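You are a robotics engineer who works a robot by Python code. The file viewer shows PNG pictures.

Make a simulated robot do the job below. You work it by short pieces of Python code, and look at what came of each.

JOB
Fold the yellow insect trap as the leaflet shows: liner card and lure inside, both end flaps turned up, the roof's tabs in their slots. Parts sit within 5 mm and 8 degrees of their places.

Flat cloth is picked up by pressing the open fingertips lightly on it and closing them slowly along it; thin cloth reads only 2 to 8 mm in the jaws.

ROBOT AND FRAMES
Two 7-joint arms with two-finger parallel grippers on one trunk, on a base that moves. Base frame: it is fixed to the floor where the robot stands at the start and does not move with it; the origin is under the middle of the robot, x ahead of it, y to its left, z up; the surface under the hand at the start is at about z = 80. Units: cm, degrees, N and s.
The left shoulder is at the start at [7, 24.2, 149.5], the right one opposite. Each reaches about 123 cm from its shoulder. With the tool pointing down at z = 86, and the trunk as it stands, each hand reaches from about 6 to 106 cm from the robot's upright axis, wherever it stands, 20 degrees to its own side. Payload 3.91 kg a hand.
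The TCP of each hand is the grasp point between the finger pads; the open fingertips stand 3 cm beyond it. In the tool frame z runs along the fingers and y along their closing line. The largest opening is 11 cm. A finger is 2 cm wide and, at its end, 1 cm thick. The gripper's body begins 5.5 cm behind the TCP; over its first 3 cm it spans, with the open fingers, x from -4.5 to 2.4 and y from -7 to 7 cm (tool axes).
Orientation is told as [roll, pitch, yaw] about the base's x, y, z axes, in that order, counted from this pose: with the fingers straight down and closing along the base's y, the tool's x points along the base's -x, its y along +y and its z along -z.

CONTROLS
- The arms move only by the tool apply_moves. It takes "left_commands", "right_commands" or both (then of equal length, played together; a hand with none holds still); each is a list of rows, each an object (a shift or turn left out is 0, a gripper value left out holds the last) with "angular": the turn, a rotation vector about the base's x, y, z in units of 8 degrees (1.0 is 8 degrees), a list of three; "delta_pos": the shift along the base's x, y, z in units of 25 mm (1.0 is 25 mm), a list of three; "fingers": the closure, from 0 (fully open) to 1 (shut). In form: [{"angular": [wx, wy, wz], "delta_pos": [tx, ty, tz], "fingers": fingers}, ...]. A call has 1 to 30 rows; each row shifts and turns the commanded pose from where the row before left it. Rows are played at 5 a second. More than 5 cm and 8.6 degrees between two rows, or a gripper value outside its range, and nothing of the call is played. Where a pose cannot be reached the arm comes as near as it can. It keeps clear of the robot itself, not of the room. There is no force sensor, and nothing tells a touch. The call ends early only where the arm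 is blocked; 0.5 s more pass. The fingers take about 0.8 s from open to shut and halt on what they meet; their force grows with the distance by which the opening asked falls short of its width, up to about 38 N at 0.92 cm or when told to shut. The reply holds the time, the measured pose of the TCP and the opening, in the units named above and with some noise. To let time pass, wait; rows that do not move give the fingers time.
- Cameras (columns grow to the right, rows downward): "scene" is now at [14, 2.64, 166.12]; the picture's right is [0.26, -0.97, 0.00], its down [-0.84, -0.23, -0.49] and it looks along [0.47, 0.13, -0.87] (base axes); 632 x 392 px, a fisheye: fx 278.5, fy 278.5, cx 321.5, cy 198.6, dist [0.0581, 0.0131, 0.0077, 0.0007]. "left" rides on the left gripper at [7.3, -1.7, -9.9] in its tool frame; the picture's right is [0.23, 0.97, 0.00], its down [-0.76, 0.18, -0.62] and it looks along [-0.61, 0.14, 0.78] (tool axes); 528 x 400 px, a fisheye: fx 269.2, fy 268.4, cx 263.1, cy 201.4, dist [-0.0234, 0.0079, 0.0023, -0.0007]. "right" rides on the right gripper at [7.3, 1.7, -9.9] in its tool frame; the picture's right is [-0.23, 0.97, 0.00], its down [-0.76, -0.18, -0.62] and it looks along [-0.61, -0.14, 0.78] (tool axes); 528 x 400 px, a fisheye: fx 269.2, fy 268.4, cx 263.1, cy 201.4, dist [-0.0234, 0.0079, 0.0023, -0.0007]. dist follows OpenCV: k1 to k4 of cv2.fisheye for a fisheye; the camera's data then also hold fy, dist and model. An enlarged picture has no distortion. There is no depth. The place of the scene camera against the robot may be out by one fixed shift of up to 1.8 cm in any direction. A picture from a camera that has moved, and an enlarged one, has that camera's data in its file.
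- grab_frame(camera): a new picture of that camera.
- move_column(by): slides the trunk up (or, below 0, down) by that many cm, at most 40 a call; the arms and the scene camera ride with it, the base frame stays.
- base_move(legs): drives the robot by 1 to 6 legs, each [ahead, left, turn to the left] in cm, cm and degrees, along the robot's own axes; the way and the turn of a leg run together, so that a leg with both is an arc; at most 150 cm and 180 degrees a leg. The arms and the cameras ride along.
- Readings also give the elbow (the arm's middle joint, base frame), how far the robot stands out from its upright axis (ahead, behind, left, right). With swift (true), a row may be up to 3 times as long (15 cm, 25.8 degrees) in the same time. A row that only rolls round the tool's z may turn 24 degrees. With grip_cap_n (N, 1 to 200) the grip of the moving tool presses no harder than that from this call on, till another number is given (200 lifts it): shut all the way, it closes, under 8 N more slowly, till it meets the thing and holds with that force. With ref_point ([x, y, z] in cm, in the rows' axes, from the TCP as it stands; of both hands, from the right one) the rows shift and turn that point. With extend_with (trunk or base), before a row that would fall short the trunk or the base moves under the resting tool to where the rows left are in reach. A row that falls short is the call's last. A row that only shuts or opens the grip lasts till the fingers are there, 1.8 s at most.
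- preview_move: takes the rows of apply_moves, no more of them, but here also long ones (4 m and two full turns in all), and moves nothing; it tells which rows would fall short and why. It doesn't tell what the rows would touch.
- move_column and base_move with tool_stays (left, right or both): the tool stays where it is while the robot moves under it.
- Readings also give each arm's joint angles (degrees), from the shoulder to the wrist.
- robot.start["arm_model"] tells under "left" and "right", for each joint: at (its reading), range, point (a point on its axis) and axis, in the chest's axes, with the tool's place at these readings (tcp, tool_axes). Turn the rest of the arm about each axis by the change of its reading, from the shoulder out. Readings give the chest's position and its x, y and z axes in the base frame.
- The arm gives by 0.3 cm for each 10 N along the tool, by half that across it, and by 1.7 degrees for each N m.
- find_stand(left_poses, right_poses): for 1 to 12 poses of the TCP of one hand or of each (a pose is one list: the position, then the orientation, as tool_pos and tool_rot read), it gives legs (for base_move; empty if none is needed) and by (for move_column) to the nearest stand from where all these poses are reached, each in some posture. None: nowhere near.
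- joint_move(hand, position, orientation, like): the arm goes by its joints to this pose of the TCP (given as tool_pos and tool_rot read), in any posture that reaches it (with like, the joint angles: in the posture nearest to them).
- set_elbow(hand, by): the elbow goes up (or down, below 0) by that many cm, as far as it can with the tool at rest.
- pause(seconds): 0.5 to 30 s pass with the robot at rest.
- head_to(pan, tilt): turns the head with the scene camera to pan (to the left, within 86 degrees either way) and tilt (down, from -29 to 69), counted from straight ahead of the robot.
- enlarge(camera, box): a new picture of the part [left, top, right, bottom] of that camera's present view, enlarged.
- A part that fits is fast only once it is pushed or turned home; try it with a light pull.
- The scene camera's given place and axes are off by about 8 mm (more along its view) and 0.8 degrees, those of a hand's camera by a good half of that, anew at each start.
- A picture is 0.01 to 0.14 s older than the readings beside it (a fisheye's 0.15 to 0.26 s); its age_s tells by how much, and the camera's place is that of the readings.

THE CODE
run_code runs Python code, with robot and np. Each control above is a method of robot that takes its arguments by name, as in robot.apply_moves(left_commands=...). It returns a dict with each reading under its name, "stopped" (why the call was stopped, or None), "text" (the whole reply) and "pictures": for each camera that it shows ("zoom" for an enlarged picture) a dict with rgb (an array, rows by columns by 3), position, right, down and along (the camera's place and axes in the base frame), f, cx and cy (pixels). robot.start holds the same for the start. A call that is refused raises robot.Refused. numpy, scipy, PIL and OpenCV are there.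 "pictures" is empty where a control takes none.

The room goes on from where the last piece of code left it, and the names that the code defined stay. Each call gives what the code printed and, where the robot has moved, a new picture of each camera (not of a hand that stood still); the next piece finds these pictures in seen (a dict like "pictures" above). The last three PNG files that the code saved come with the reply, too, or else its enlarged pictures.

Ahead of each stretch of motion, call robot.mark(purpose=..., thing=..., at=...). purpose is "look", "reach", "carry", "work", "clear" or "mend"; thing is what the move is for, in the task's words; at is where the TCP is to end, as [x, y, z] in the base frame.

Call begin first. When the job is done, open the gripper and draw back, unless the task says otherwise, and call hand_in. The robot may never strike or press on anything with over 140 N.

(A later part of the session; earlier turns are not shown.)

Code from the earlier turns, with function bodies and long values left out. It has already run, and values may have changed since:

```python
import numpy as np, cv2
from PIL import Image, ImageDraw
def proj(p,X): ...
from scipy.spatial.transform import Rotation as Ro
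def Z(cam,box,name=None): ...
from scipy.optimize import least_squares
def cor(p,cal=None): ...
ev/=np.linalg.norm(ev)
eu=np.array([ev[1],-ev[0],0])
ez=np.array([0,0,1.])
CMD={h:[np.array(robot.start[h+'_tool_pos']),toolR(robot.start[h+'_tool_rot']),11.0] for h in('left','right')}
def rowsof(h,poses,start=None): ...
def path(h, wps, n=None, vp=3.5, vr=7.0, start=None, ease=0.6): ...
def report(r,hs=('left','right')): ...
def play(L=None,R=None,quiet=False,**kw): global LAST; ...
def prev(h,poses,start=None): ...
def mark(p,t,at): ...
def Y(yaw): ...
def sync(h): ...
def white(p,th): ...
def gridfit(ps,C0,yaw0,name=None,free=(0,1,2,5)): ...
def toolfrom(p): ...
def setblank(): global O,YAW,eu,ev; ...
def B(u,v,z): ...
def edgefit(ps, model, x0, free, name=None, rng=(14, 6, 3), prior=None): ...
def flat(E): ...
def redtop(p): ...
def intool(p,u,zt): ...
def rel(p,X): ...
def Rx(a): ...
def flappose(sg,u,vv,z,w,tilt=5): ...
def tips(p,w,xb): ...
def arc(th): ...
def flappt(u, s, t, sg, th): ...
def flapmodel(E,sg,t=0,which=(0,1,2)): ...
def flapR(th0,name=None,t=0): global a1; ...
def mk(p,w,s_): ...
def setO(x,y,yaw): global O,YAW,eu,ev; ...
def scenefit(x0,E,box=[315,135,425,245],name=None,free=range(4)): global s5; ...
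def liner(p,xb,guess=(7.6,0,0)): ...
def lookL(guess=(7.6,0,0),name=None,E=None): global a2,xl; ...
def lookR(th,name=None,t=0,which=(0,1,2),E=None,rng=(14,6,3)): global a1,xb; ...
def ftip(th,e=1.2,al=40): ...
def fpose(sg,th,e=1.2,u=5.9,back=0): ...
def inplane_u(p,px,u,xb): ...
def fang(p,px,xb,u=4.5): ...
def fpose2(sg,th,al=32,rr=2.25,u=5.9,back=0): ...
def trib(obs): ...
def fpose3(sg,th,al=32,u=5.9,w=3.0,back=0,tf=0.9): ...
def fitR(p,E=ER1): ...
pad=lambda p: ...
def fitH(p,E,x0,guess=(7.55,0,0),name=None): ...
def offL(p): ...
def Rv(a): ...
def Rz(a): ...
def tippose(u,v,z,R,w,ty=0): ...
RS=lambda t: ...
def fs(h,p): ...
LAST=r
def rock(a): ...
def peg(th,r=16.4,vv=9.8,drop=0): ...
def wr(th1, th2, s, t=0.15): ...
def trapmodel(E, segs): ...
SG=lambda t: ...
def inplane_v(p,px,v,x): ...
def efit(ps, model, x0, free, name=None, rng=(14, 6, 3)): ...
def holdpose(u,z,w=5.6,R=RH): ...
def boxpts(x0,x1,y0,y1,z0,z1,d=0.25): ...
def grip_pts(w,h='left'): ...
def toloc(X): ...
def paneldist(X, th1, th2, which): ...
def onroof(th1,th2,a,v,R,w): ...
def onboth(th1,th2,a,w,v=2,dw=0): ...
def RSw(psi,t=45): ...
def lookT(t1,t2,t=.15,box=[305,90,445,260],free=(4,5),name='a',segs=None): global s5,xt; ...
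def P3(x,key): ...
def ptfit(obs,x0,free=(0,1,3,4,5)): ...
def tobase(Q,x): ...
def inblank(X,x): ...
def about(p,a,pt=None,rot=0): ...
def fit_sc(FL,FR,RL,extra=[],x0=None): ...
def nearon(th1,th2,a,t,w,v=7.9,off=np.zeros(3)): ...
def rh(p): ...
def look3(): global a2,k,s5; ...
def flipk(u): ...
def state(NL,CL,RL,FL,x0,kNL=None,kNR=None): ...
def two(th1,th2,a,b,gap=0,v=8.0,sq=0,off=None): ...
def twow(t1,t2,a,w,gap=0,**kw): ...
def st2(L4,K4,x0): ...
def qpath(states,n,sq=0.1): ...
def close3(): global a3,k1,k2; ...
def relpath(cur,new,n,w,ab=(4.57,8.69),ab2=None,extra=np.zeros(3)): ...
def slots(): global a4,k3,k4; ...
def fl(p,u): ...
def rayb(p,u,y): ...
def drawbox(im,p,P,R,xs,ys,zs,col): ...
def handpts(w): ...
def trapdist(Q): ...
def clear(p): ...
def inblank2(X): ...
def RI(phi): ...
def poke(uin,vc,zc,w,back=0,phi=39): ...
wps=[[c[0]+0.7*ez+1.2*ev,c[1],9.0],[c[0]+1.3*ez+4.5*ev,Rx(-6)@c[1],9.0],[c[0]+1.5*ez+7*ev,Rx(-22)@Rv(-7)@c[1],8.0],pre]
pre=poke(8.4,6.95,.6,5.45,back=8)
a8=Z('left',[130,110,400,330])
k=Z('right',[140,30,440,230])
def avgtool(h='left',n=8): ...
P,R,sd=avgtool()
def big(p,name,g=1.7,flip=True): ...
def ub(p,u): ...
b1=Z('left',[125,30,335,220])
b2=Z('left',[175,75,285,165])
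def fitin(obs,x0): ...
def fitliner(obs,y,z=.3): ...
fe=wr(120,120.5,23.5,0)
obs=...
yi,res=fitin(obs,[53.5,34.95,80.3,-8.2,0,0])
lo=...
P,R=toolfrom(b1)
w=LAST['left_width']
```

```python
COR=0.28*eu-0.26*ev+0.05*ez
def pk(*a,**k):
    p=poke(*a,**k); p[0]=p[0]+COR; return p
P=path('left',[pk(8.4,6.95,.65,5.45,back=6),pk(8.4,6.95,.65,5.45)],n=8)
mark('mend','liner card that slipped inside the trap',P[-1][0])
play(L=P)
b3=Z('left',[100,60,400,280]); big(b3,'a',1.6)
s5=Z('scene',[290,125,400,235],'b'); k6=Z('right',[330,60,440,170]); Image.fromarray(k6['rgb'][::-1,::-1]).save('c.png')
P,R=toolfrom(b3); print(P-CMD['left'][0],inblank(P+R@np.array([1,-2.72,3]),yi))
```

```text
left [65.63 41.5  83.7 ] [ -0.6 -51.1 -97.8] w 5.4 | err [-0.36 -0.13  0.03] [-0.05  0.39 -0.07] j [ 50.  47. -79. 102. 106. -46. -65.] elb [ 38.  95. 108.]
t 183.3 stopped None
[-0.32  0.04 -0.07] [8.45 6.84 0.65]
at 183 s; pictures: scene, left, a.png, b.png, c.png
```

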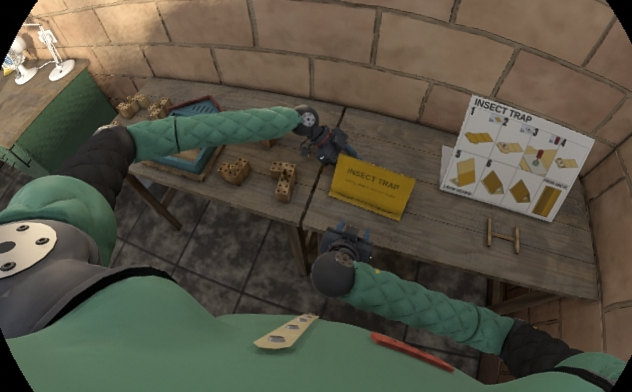

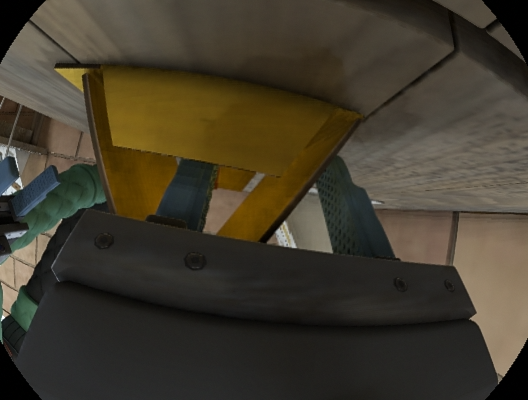

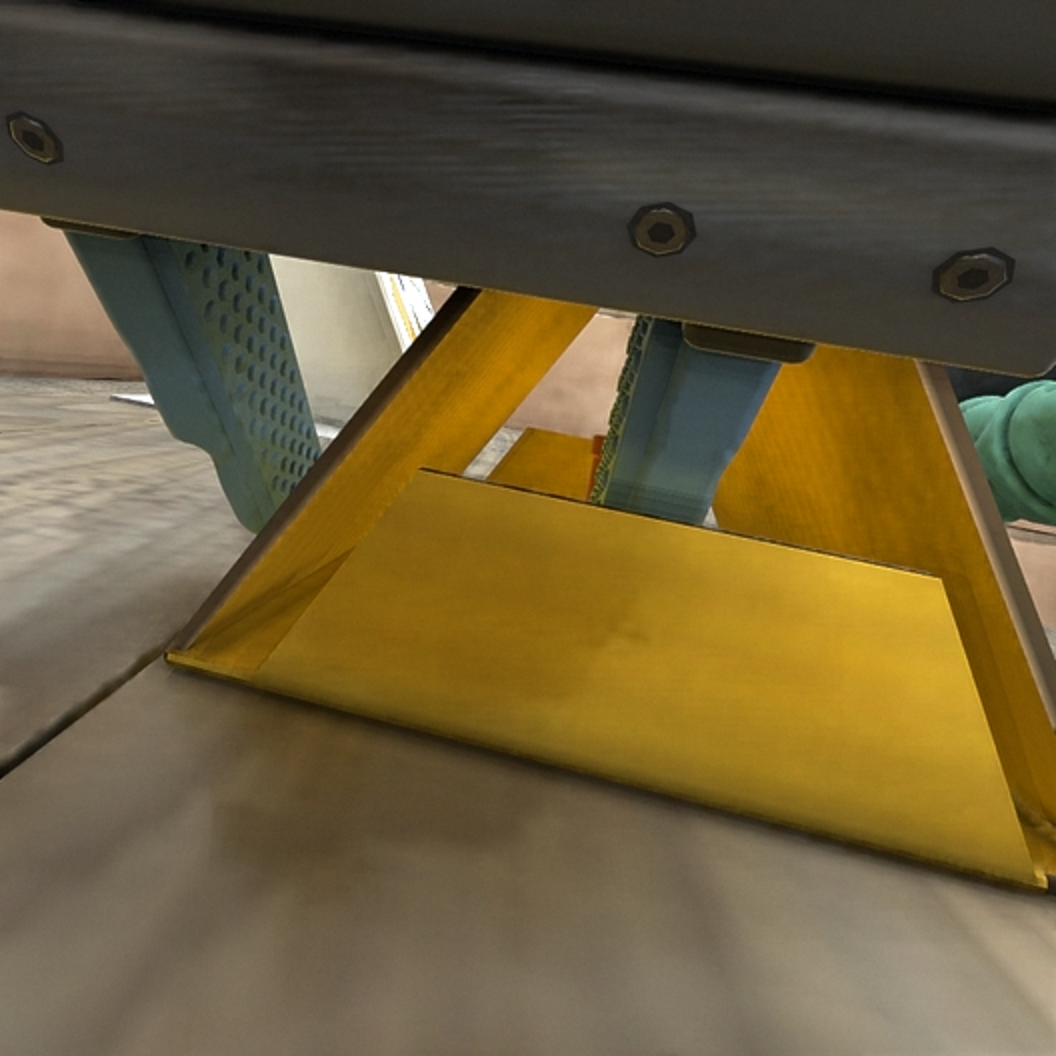

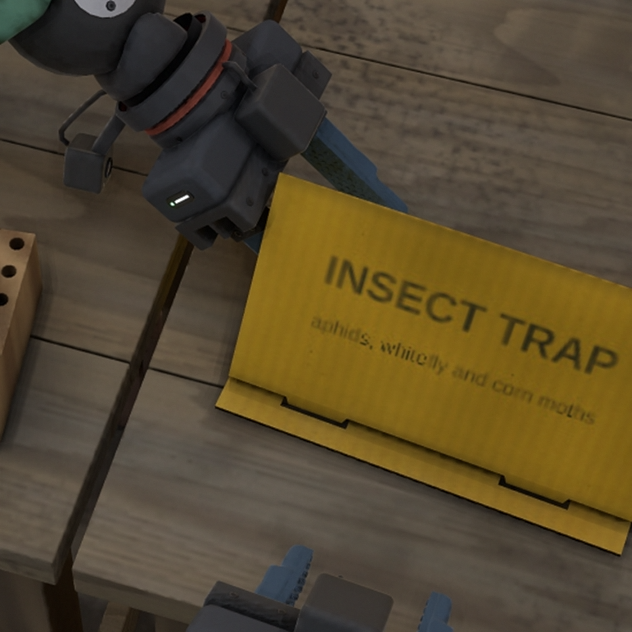

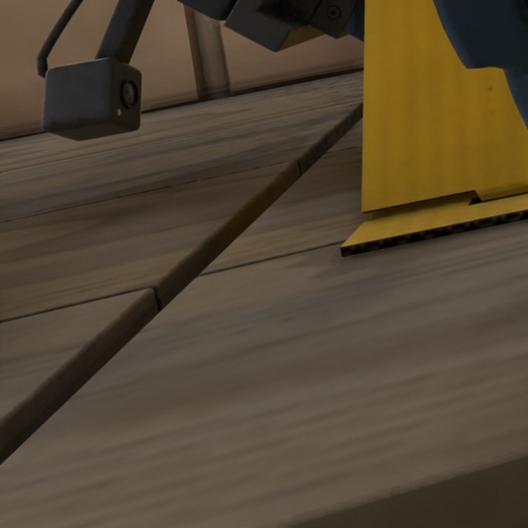

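```python
c=list(CMD['left']); 
ref=[(b3,(10.7,11.15,2.85),(420,467)),(b3,(4.5,11.15,2.85),(942,577)),(b3,(13.6,11,-.15),(168,657))]
b4=Z('left',[160,130,300,250])
play(L=[[c[0]-t*ez,c[1],c[2]] for t in(.25,.45,.6)])
b5=Z('left',[160,130,300,250]); big(b4,'a',1.8); big(b5,'b',1.8)
P2,R2=toolfrom(b5); print(P2-CMD['left'][0],inblank(P2+R2@np.array([1,-2.72,3]),yi))
def shift(p,q,u,r=22):
    g=lambda p: cv2.cvtColor(p['rgb'],cv2.COLOR_RGB2GRAY).astype(np.float32)
    x,y=int(u[0]),int(u[1]); m=cv2.matchTemplate(g(q),g(p)[y-r:y+r+1,x-r:x+r+1],cv2.TM_CCOEFF_NORMED); j,i=np.unravel_index(m.argmax(),m.shape); return np.array([i+r-x,j+r-y]),m.max()
X=tobase((10.7,11.15,2.85),yi); u0=proj(cor(b4),X)[0]; print(u0,'by readings',proj(cor(b5),X)[0]-u0,'px per cm down',proj(cor(b4),X+ez)[0]-u0,'seen',shift(b4,b5,u0))
```

```text
left [65.75 41.74 83.23] [ -0.7 -51.1 -97.7] w 5.4 | err [-0.24  0.11  0.16] [-0.04  0.45 -0.04] j [ 50.  46. -79. 102. 106. -46. -66.] elb [ 38.  95. 108.]
t 184.3 stopped None
[-0.24  0.28  0.13] [8.5  7.08 0.25]
[449.6  211.09] by readings [-16.9   40.22] px per cm down [-18.57  98.54] seen (array([-19,  34]), np.float32(0.7897988))
at 184 s; pictures: scene, left, a.png, b.png
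```

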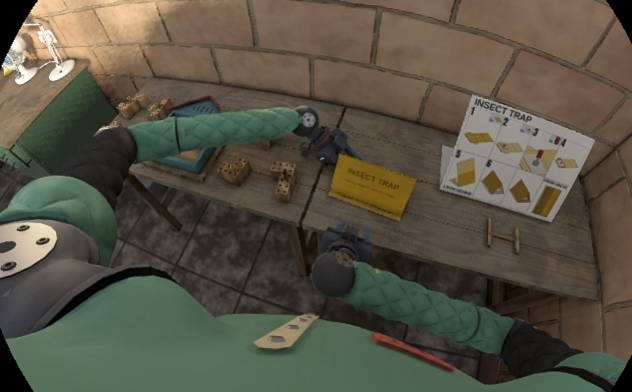

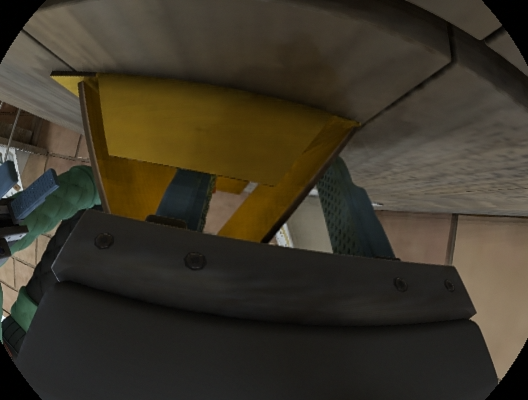

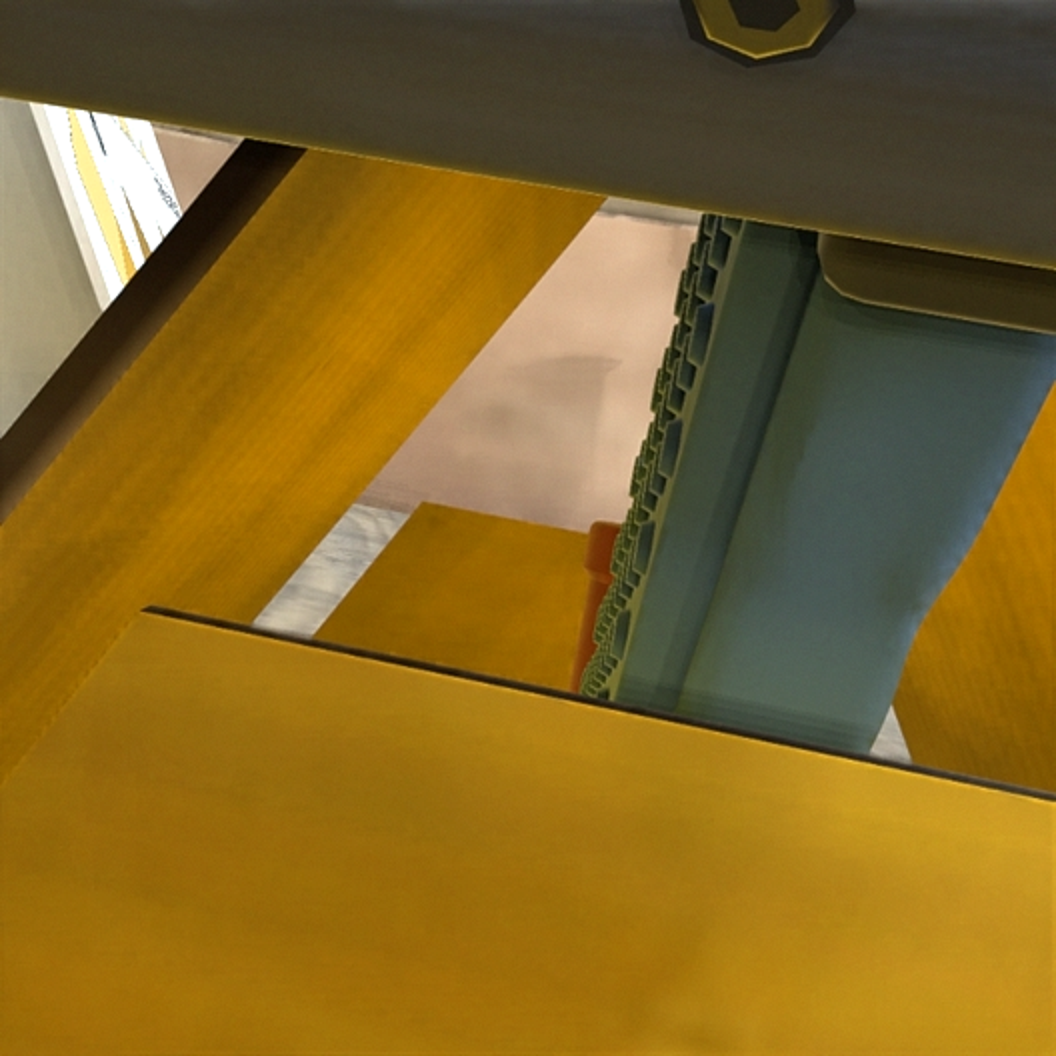

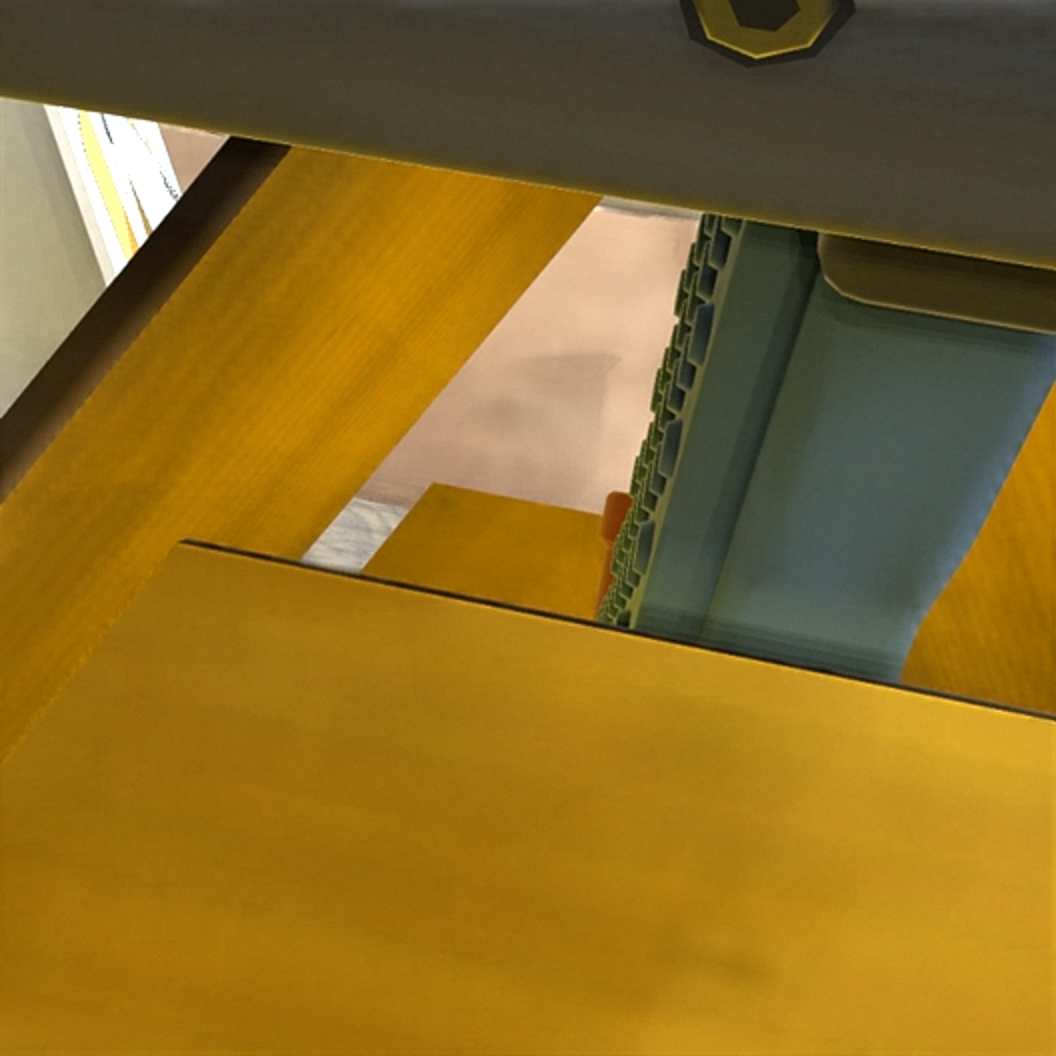

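```python
c=list(CMD['left'])
P=[[c[0]+t*(0.1*eu-0.2*ev),c[1],w] for t,w in((.3,5.05),(.5,5.05),(.8,4.65),(1,4.65),(1,4.65))]
mark('mend','liner card that slipped inside the trap',P[-1][0])
play(L=P)
b6=Z('left',[160,130,300,250]); big(b6,'a',1.8)
P2,R2=toolfrom(b6); print(P2-CMD['left'][0],inblank(P2+R2@np.array([1,-LAST['left_width']/2,3]),yi))
s5=Z('scene',[290,125,400,235],'b')
```

```text
left [65.85 41.33 83.18] [ -0.8 -51.5 -97.7] w 4.61 | err [-0.21 -0.09  0.11] [-0.43  0.57 -0.12] j [ 49.  46. -79. 102. 106. -46. -66.] elb [ 38.  94. 108.]
t 185.5 stopped None
[-0.19 -0.04  0.07] [9.11 6.56 0.21]
at 186 s; pictures: scene, left, a.png, b.png
```

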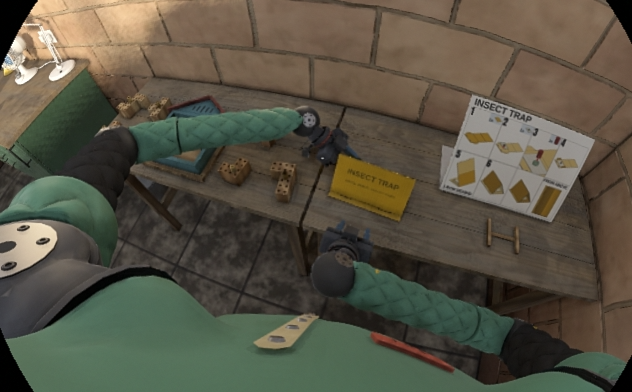

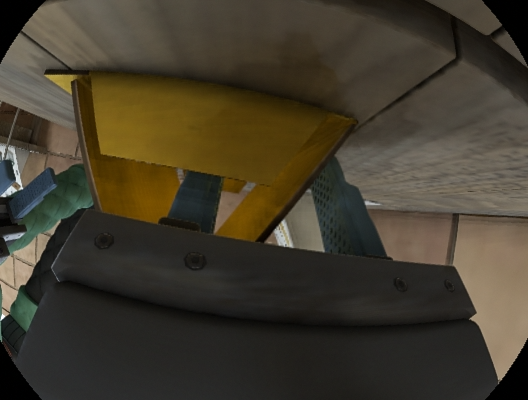

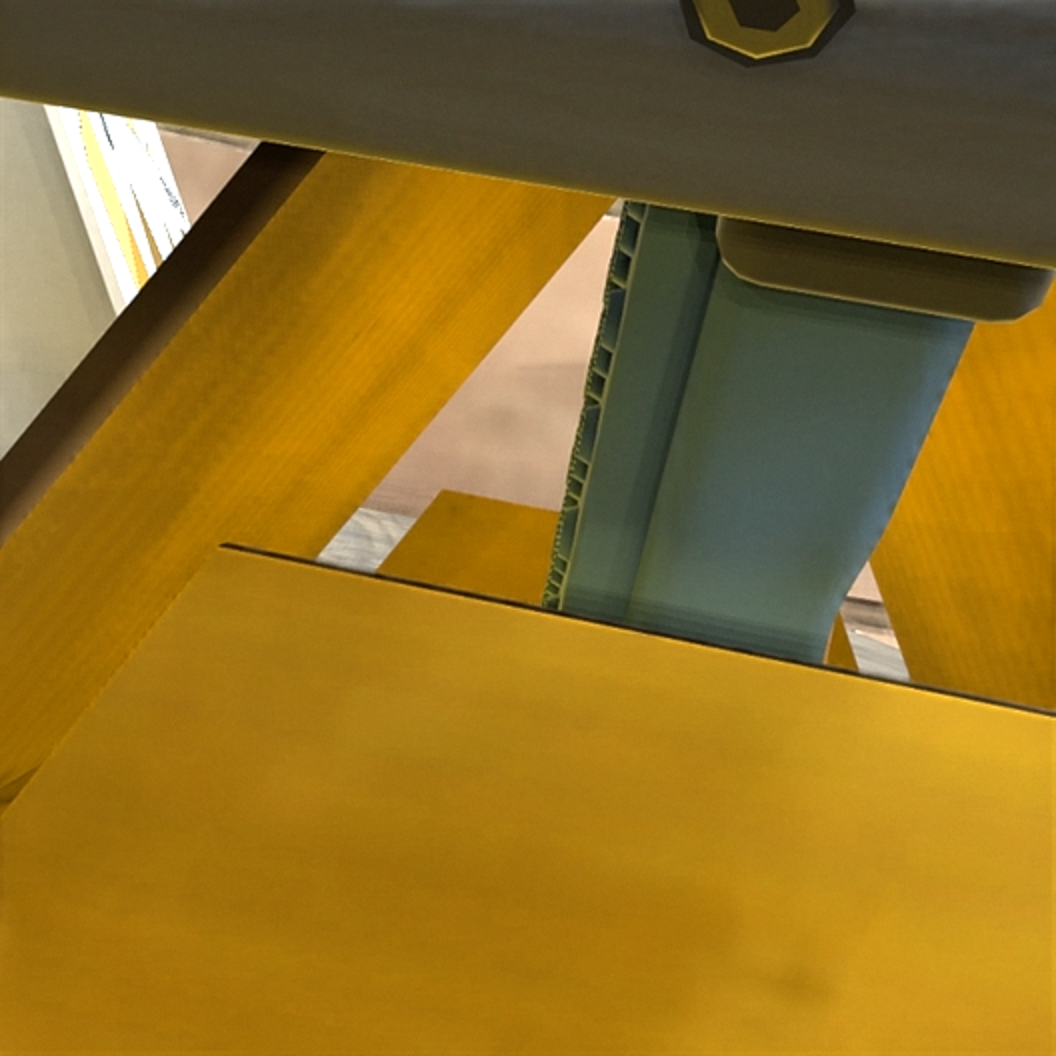

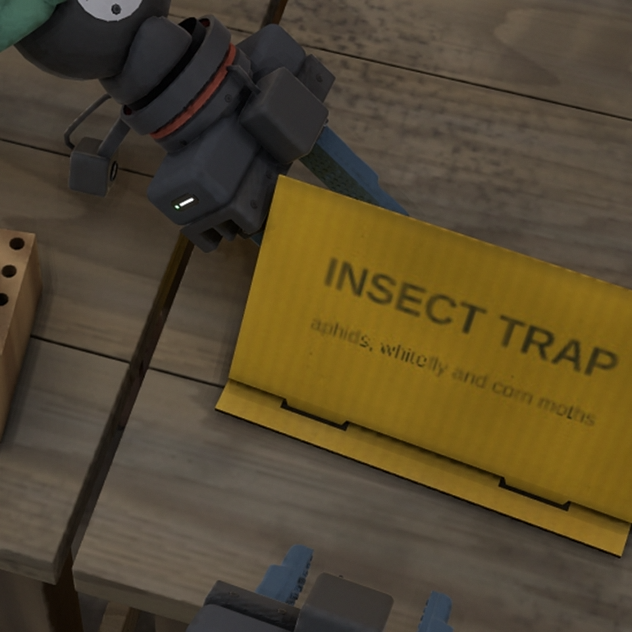

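```python
c=list(CMD['left']); ax=c[1][:,2]
P=[[c[0]+0.25*ez,c[1],c[2]],[c[0]+0.45*ez,c[1],c[2]],[c[0]+0.5*ez-0.4*ax,c[1],c[2]]]
P+=path('left',[[c[0]+0.5*ez-2.5*ax,c[1],5.3],[c[0]+0.5*ez-8.5*ax,c[1],5.3]],n=7,start=P[-1],ease=.4)
mark('clear','insect trap',P[-1][0])
play(L=P)
b1=Z('left',[125,30,335,220]); big(b1,'a',1.5)
b2=Z('left',[175,75,285,165]); big(b2,'b',1.9)
```

```text
left [66.8  47.97 88.84] [ -0.3 -51.4 -98.1] w 5.3 | err [-0.2   0.01 -0.07] [-0.37  0.24 -0.13] j [ 51.  53. -76. 105. 110. -50. -68.] elb [ 36.  99. 112.]
t 187.9 stopped None
at 188 s; pictures: scene, left, a.png, b.png
```

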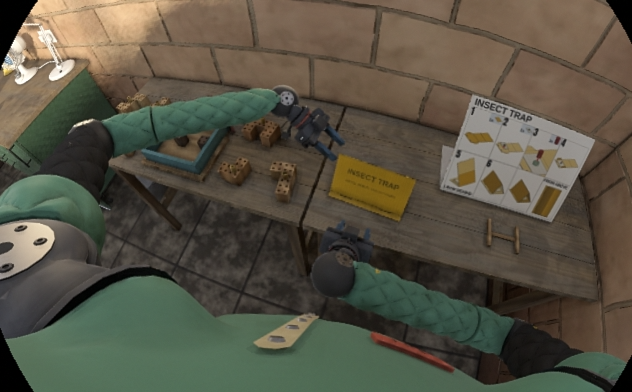

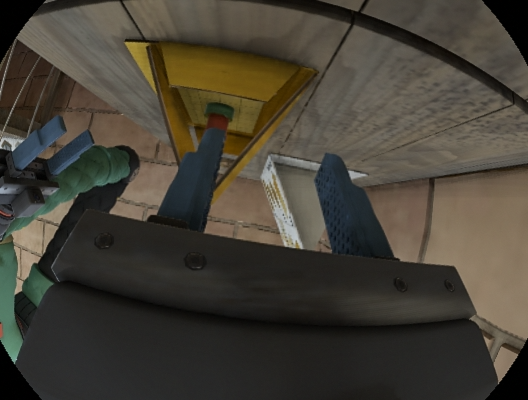

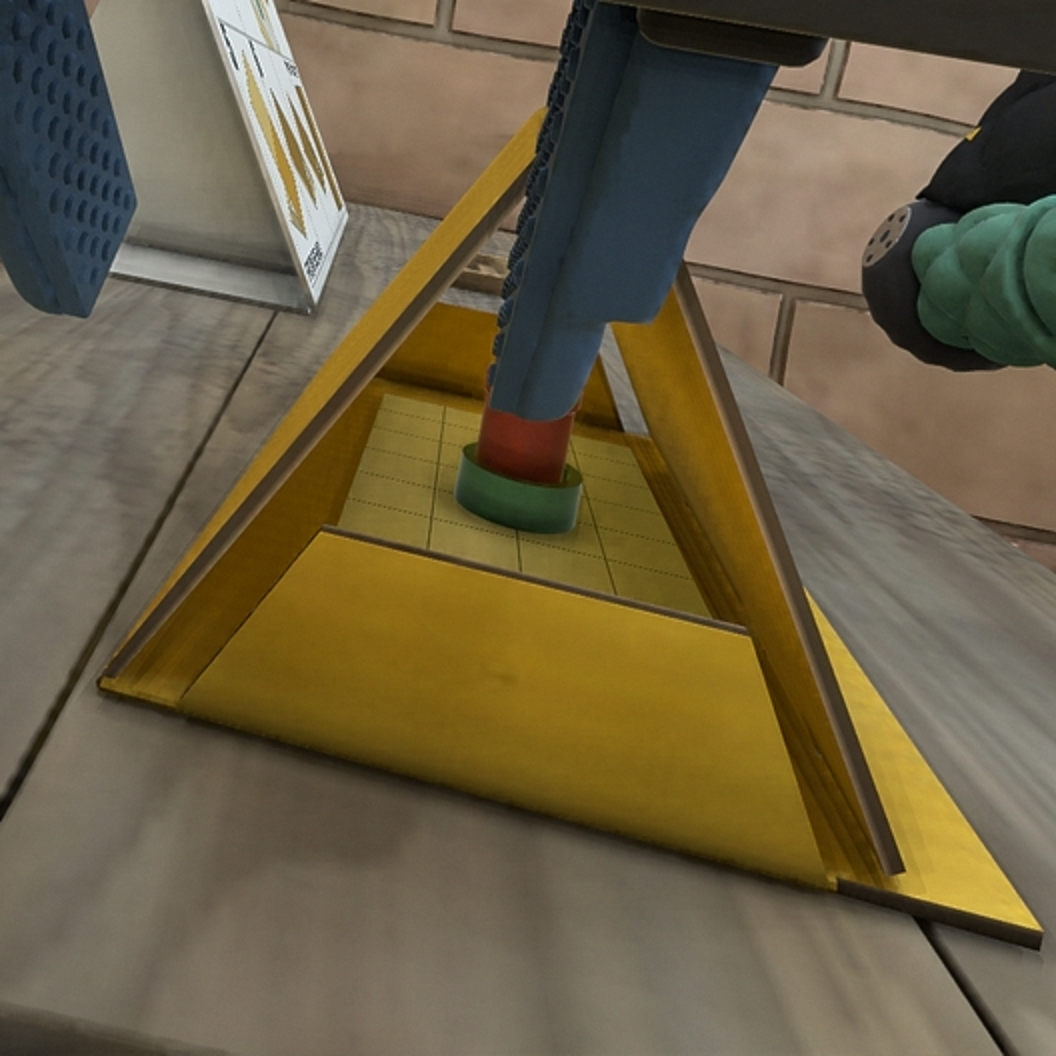

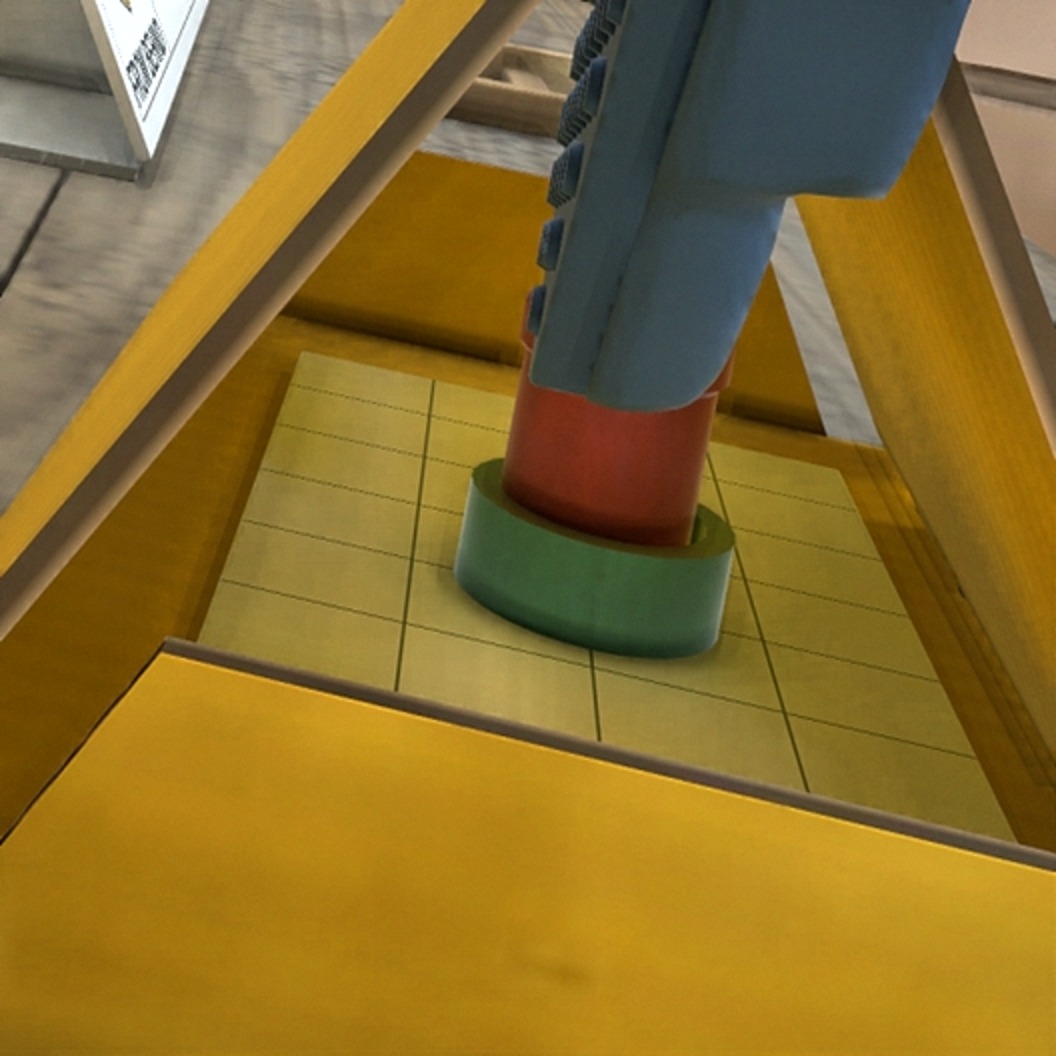

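```python
yi0=yi.copy()
obs=[(b1,(0,11,0),(1042,932)),(b1,(0,11,-.3),(1040,950)),(b1,(13.6,11,-.15),(102,684)),(b1,(fe[0],11,fe[1]),(896,873)),
     (b1,(10.7,11.15,2.85),(321,531)),(b1,(4.5,11.15,2.85),(749,636)),(b2,(3.0,-10.85,0),(828,436))]
yi,res=fitin(obs,[53.5,34.95,80.3,-8.2,0,0]); print(yi,res)
lo=[(b2,(4,-8),(301,352)),(b2,(-4,-8),(838,469)),(b2,(2,-8),(434,380)),(b2,(2,2),(405,623)),(b2,(-2,2),(786,713)),(b2,(0,2),(593,666)),(b2,(4,2),(222,581)),(b2,(-4,2),(975,757))]
for z in(.25,.3): print(z,fitliner(lo,yi,z),fitliner(lo,yi0,z)[0])
```

```text
[ 53.24  35.21  80.29  -8.59 120.   120.5    0.57  -0.06] [-1.4  1.7 -0.3 -0.1 -0.3  3.8 -1.1  1.2  1.4 -2.5  1.5 -3.6  0.5 -0.3  0.4 -0. ]
0.25 (array([7.08, 0.08, 1.08]), array([-0.1,  0.6,  0. , -0.7,  0.8, -0. ,  0.1,  0.5,  0.9,  0.6,  0.3, -0.2,  0.5,  1.3, -2.5, -0.6])) [6.96 0.31 1.19]
0.3 (array([7.09, 0.21, 1.06]), array([ 0.3,  1.2, -0.6, -0.2,  1. ,  0.6,  0.6,  0.8,  0.4,  0.6,  0.3, -0.1,  1.4,  1.6, -3.6, -0.7])) [6.97 0.44 1.17]
at 188 s; pictures: none, as the robot has not moved
```

```python
import linecache
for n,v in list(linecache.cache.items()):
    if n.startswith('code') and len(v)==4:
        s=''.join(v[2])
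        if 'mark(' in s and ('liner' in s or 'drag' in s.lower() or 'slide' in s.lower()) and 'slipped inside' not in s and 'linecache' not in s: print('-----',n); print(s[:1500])
big(b5,'a',1.8)
```

```text
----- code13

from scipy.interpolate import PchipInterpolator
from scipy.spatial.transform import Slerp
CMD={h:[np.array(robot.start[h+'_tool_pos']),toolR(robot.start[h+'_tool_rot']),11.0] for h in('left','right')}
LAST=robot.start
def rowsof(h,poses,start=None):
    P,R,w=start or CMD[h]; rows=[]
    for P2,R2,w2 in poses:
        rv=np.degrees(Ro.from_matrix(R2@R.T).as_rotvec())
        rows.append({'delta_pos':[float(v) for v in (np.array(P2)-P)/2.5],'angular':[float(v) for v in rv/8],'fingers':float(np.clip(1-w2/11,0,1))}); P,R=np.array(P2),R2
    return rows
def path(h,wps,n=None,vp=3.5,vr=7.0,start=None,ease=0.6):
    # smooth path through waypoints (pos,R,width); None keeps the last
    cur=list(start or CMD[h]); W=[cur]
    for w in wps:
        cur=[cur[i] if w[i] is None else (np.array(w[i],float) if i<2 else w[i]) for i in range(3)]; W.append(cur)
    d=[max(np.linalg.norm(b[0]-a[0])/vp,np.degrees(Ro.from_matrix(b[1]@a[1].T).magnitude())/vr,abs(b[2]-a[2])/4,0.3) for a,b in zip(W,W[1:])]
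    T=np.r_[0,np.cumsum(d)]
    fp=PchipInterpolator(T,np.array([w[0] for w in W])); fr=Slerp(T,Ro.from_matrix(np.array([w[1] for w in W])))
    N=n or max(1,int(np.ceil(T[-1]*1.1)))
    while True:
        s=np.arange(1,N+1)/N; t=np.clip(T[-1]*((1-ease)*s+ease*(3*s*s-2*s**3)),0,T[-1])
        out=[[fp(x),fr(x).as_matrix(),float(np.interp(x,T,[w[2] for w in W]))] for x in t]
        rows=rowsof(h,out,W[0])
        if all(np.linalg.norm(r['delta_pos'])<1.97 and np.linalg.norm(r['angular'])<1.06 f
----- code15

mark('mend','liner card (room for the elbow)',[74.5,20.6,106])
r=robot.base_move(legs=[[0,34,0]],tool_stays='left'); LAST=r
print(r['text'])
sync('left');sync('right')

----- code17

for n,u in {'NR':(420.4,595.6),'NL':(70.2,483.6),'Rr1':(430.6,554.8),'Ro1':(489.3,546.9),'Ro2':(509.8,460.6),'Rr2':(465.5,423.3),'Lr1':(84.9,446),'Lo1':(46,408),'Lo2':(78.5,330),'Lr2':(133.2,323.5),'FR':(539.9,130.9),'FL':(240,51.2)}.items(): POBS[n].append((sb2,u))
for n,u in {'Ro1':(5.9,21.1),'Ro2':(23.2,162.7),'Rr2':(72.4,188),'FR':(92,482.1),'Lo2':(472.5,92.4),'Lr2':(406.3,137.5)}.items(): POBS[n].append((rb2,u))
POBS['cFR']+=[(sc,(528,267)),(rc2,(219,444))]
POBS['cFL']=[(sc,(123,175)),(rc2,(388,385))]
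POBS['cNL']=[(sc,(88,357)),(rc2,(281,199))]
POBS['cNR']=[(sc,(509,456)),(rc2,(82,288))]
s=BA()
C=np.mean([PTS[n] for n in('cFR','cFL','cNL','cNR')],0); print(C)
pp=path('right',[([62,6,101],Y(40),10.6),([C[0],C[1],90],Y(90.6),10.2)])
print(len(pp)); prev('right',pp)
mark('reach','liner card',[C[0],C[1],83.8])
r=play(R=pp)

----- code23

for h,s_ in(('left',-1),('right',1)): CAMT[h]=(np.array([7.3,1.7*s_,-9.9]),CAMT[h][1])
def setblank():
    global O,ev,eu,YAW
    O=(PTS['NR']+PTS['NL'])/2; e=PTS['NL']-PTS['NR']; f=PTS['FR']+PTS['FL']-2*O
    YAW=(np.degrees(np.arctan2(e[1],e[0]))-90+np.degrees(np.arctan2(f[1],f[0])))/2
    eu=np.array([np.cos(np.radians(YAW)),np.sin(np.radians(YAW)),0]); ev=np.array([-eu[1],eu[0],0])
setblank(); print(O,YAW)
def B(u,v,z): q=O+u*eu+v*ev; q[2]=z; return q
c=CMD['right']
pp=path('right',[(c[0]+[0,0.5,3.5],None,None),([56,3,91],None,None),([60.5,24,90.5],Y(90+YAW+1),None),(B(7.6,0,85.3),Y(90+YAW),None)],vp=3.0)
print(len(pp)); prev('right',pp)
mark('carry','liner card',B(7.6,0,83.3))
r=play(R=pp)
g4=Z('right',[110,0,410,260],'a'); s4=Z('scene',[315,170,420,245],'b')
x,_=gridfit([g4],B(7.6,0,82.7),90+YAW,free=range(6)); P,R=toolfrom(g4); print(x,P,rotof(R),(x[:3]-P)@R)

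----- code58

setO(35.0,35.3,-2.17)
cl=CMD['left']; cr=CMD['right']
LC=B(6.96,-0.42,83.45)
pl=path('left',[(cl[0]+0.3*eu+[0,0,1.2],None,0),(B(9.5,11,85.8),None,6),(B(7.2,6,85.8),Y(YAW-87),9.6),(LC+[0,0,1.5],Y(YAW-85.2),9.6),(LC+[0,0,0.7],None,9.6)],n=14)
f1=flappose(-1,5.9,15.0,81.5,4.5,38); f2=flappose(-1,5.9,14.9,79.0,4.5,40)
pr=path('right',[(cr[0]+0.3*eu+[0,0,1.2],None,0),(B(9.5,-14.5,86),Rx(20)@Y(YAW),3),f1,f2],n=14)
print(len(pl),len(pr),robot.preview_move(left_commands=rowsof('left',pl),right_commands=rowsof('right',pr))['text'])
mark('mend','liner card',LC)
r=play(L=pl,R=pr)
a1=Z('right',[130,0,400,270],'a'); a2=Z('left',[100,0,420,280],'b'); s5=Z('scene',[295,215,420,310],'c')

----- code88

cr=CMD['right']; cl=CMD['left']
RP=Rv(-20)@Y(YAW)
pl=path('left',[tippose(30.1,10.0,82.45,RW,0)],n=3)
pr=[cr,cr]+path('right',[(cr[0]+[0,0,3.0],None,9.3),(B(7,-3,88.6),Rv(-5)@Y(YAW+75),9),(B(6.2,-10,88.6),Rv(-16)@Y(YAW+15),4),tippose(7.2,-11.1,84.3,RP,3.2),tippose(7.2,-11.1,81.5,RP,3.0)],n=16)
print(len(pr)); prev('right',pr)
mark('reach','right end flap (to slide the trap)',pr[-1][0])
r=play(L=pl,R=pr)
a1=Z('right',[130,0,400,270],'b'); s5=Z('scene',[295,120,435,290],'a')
at 188 s; pictures: a.png
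```

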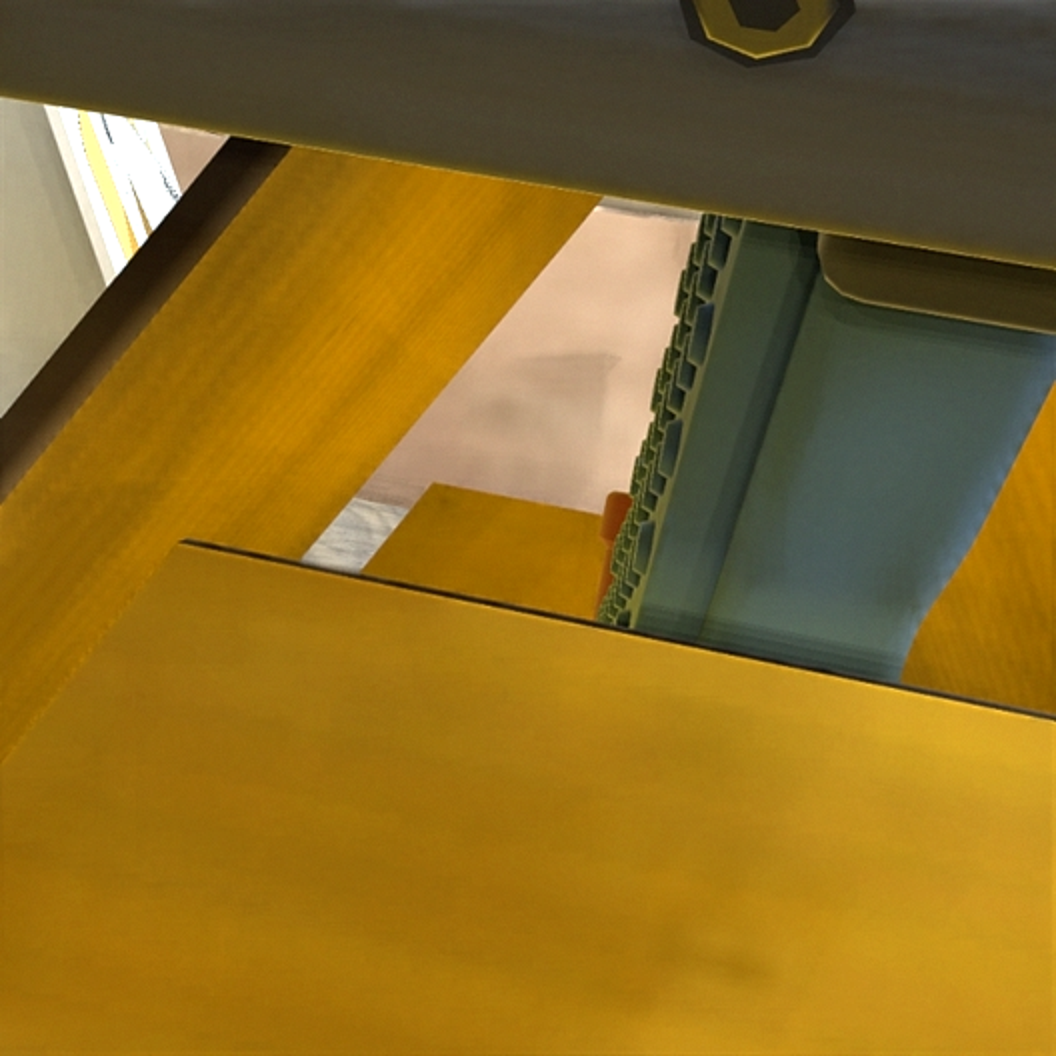

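```python
s5=Z('scene',[280,110,440,270],'b')
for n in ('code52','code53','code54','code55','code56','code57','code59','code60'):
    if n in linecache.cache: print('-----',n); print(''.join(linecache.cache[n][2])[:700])
```

```text
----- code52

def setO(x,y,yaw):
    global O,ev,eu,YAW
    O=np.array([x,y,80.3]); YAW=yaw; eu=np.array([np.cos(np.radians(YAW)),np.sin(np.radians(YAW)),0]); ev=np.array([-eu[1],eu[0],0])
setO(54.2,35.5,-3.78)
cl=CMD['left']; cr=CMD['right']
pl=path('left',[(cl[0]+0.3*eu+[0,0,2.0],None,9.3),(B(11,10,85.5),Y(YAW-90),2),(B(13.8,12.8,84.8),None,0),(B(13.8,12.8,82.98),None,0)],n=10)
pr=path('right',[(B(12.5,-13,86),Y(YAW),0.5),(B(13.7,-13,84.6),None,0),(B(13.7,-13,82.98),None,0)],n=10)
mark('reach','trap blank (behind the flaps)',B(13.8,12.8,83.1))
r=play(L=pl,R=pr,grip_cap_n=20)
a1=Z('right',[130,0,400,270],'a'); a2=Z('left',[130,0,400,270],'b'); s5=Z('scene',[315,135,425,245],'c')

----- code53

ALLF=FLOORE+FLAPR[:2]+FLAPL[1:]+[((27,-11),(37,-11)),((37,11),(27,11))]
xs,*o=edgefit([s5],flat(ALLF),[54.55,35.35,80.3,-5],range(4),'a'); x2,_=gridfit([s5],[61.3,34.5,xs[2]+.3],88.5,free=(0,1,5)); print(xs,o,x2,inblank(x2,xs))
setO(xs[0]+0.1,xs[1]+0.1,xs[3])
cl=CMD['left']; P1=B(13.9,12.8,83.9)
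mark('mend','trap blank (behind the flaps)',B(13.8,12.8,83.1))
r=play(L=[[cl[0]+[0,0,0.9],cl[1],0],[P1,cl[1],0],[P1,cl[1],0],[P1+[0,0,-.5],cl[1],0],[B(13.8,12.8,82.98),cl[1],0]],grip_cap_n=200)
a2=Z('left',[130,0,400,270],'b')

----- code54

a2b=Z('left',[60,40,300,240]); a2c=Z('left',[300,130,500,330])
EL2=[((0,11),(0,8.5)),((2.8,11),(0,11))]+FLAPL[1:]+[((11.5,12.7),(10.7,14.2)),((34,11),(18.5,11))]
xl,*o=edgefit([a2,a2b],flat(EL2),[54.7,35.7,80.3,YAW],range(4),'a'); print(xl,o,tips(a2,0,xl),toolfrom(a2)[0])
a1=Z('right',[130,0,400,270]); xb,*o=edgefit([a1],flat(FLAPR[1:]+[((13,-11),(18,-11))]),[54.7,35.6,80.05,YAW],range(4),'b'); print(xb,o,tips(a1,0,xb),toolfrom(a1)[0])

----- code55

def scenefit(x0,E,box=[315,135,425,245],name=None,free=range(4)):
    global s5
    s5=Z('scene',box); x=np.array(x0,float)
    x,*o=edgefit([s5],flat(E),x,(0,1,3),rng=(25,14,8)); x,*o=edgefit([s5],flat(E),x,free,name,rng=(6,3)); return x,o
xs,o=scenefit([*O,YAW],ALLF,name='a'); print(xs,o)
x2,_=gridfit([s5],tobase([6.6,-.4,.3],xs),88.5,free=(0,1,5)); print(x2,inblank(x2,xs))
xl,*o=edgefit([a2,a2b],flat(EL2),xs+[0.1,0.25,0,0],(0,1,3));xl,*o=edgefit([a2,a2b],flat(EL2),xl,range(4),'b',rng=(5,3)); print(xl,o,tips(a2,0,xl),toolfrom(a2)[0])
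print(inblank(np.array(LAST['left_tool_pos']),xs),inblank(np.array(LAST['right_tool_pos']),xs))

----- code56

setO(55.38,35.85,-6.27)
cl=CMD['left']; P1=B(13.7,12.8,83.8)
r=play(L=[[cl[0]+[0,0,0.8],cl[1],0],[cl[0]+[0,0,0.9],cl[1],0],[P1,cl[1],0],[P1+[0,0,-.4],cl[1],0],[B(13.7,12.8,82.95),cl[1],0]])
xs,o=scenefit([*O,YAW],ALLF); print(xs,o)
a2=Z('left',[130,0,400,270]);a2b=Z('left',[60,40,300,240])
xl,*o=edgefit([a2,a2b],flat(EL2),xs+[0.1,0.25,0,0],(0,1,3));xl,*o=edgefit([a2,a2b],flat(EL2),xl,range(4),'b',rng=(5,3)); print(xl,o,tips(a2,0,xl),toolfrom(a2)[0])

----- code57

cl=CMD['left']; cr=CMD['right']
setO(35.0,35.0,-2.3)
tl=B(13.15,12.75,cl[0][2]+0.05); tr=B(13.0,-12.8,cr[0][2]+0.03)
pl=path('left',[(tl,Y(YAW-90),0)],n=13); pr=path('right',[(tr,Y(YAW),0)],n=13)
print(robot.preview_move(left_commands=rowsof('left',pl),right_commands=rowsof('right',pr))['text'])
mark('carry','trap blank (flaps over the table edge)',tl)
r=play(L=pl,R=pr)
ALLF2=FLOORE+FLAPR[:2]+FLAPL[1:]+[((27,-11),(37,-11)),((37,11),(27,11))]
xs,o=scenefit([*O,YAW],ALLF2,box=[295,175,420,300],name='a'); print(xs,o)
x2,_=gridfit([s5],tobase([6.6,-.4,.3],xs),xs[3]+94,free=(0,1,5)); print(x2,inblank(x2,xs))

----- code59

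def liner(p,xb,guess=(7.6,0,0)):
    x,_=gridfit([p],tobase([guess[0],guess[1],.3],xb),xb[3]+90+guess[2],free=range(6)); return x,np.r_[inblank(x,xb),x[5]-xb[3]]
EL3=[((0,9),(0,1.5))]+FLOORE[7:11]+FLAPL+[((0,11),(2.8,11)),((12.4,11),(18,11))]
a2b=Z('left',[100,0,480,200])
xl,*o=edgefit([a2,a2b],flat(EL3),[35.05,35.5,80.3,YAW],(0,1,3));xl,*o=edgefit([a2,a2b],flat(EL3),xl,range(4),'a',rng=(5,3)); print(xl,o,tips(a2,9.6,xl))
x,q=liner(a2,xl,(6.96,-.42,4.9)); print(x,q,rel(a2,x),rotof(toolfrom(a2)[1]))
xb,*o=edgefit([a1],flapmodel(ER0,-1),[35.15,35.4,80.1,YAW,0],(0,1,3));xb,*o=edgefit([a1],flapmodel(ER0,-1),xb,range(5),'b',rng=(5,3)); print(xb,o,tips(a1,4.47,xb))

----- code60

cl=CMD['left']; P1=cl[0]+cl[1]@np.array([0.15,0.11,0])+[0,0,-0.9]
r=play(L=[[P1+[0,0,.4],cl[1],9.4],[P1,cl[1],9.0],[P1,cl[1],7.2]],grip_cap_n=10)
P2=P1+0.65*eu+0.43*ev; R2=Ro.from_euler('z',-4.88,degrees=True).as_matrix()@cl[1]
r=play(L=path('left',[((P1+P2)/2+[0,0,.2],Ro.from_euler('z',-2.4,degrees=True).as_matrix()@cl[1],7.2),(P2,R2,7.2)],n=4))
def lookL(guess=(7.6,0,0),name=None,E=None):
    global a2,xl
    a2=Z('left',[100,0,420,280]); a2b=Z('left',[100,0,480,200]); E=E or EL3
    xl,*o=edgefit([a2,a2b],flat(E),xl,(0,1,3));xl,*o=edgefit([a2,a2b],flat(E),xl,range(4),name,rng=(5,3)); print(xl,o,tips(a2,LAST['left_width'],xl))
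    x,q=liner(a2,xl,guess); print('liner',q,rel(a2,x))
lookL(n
at 188 s; pictures: b.png
```

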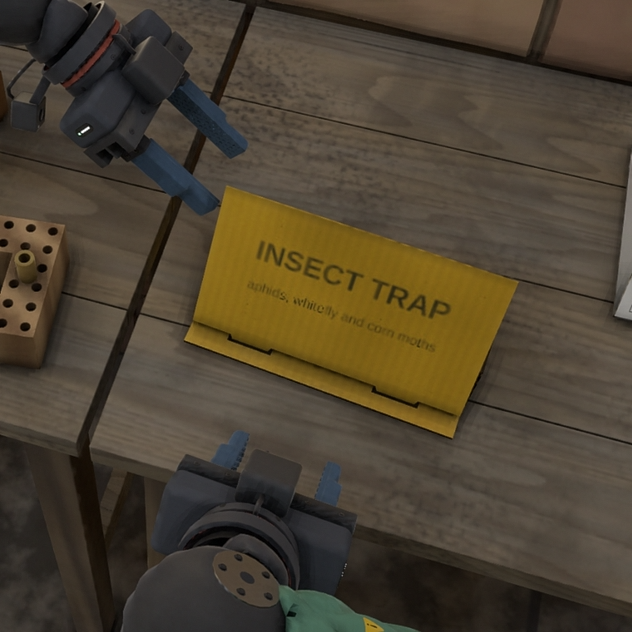

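```python
P,R=toolfrom(b1); now=inblank(P+R@np.array([1,-LAST['left_width']/2,3]),yi); print('tip now',now,np.degrees(Ro.from_matrix(R@RI(39).T).as_rotvec()))
c=list(CMD['left']); tipc=c[0]+c[1]@np.array([1,-c[2]/2,3])
e1=np.array([np.cos(np.radians(-8.5)),np.sin(np.radians(-8.5)),0]); e2=np.array([-e1[1],e1[0],0])
Rn=Ro.from_rotvec(-np.radians(2)*c[1][:,2]).as_matrix()@c[1]; print('far side drop',(Rn[:,1]*5.65)[2])
def pk2(u,v,z,w,back=0):
    d=np.array([u,v,z])-now; return [tipc+d[0]*e1+d[1]*e2+d[2]*ez-Rn@np.array([1,-w/2,3+back]),Rn,w]
print(clear([pk2(8.1,6.9,.55,5.75)[0]-COR,Rn,5.75]))
```

```text
tip now [ 8.8  13.06  5.82] [-0.03  0.18 -0.04]
far side drop -0.15323931649364708
{'near': array([1.19, 0.31, 0.57, 0.63]), 'far': array([0.15, 6.54, 2.89, 0.45]), 'body': array([0.6 , 0.69, 4.03, 4.71]), 'cam': array([8.97, 9.22, 8.9 , 1.85])}
at 188 s; pictures: none, as the robot has not moved
```

```python
P=path('left',[pk2(8.2,6.9,.6,5.7,back=5.5),pk2(8.15,6.9,.6,5.7)],n=8)
mark('mend','liner card that slipped inside the trap',P[-1][0])
play(L=P)
BOX=[150,120,310,260]
c0=Z('left',BOX); big(c0,'a',1.8); b3=Z('left',[100,60,400,280]); big(b3,'b',1.6)
P2,R2=toolfrom(c0); print(P2-CMD['left'][0],inblank(P2+R2@np.array([1,-LAST['left_width']/2,3]),yi))
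```

```text
left [65.37 42.01 83.71] [ -2.7 -51.3 -94.7] w 5.72 | err [-0.31  0.03  0.09] [-0.33  0.17  0.14] j [ 50.  47. -79. 103. 106. -45. -64.] elb [ 38.  95. 108.]
t 189.9 stopped None
[-0.3   0.07 -0.01] [8.09 6.78 0.67]
at 190 s; pictures: scene, left, a.png, b.png
```

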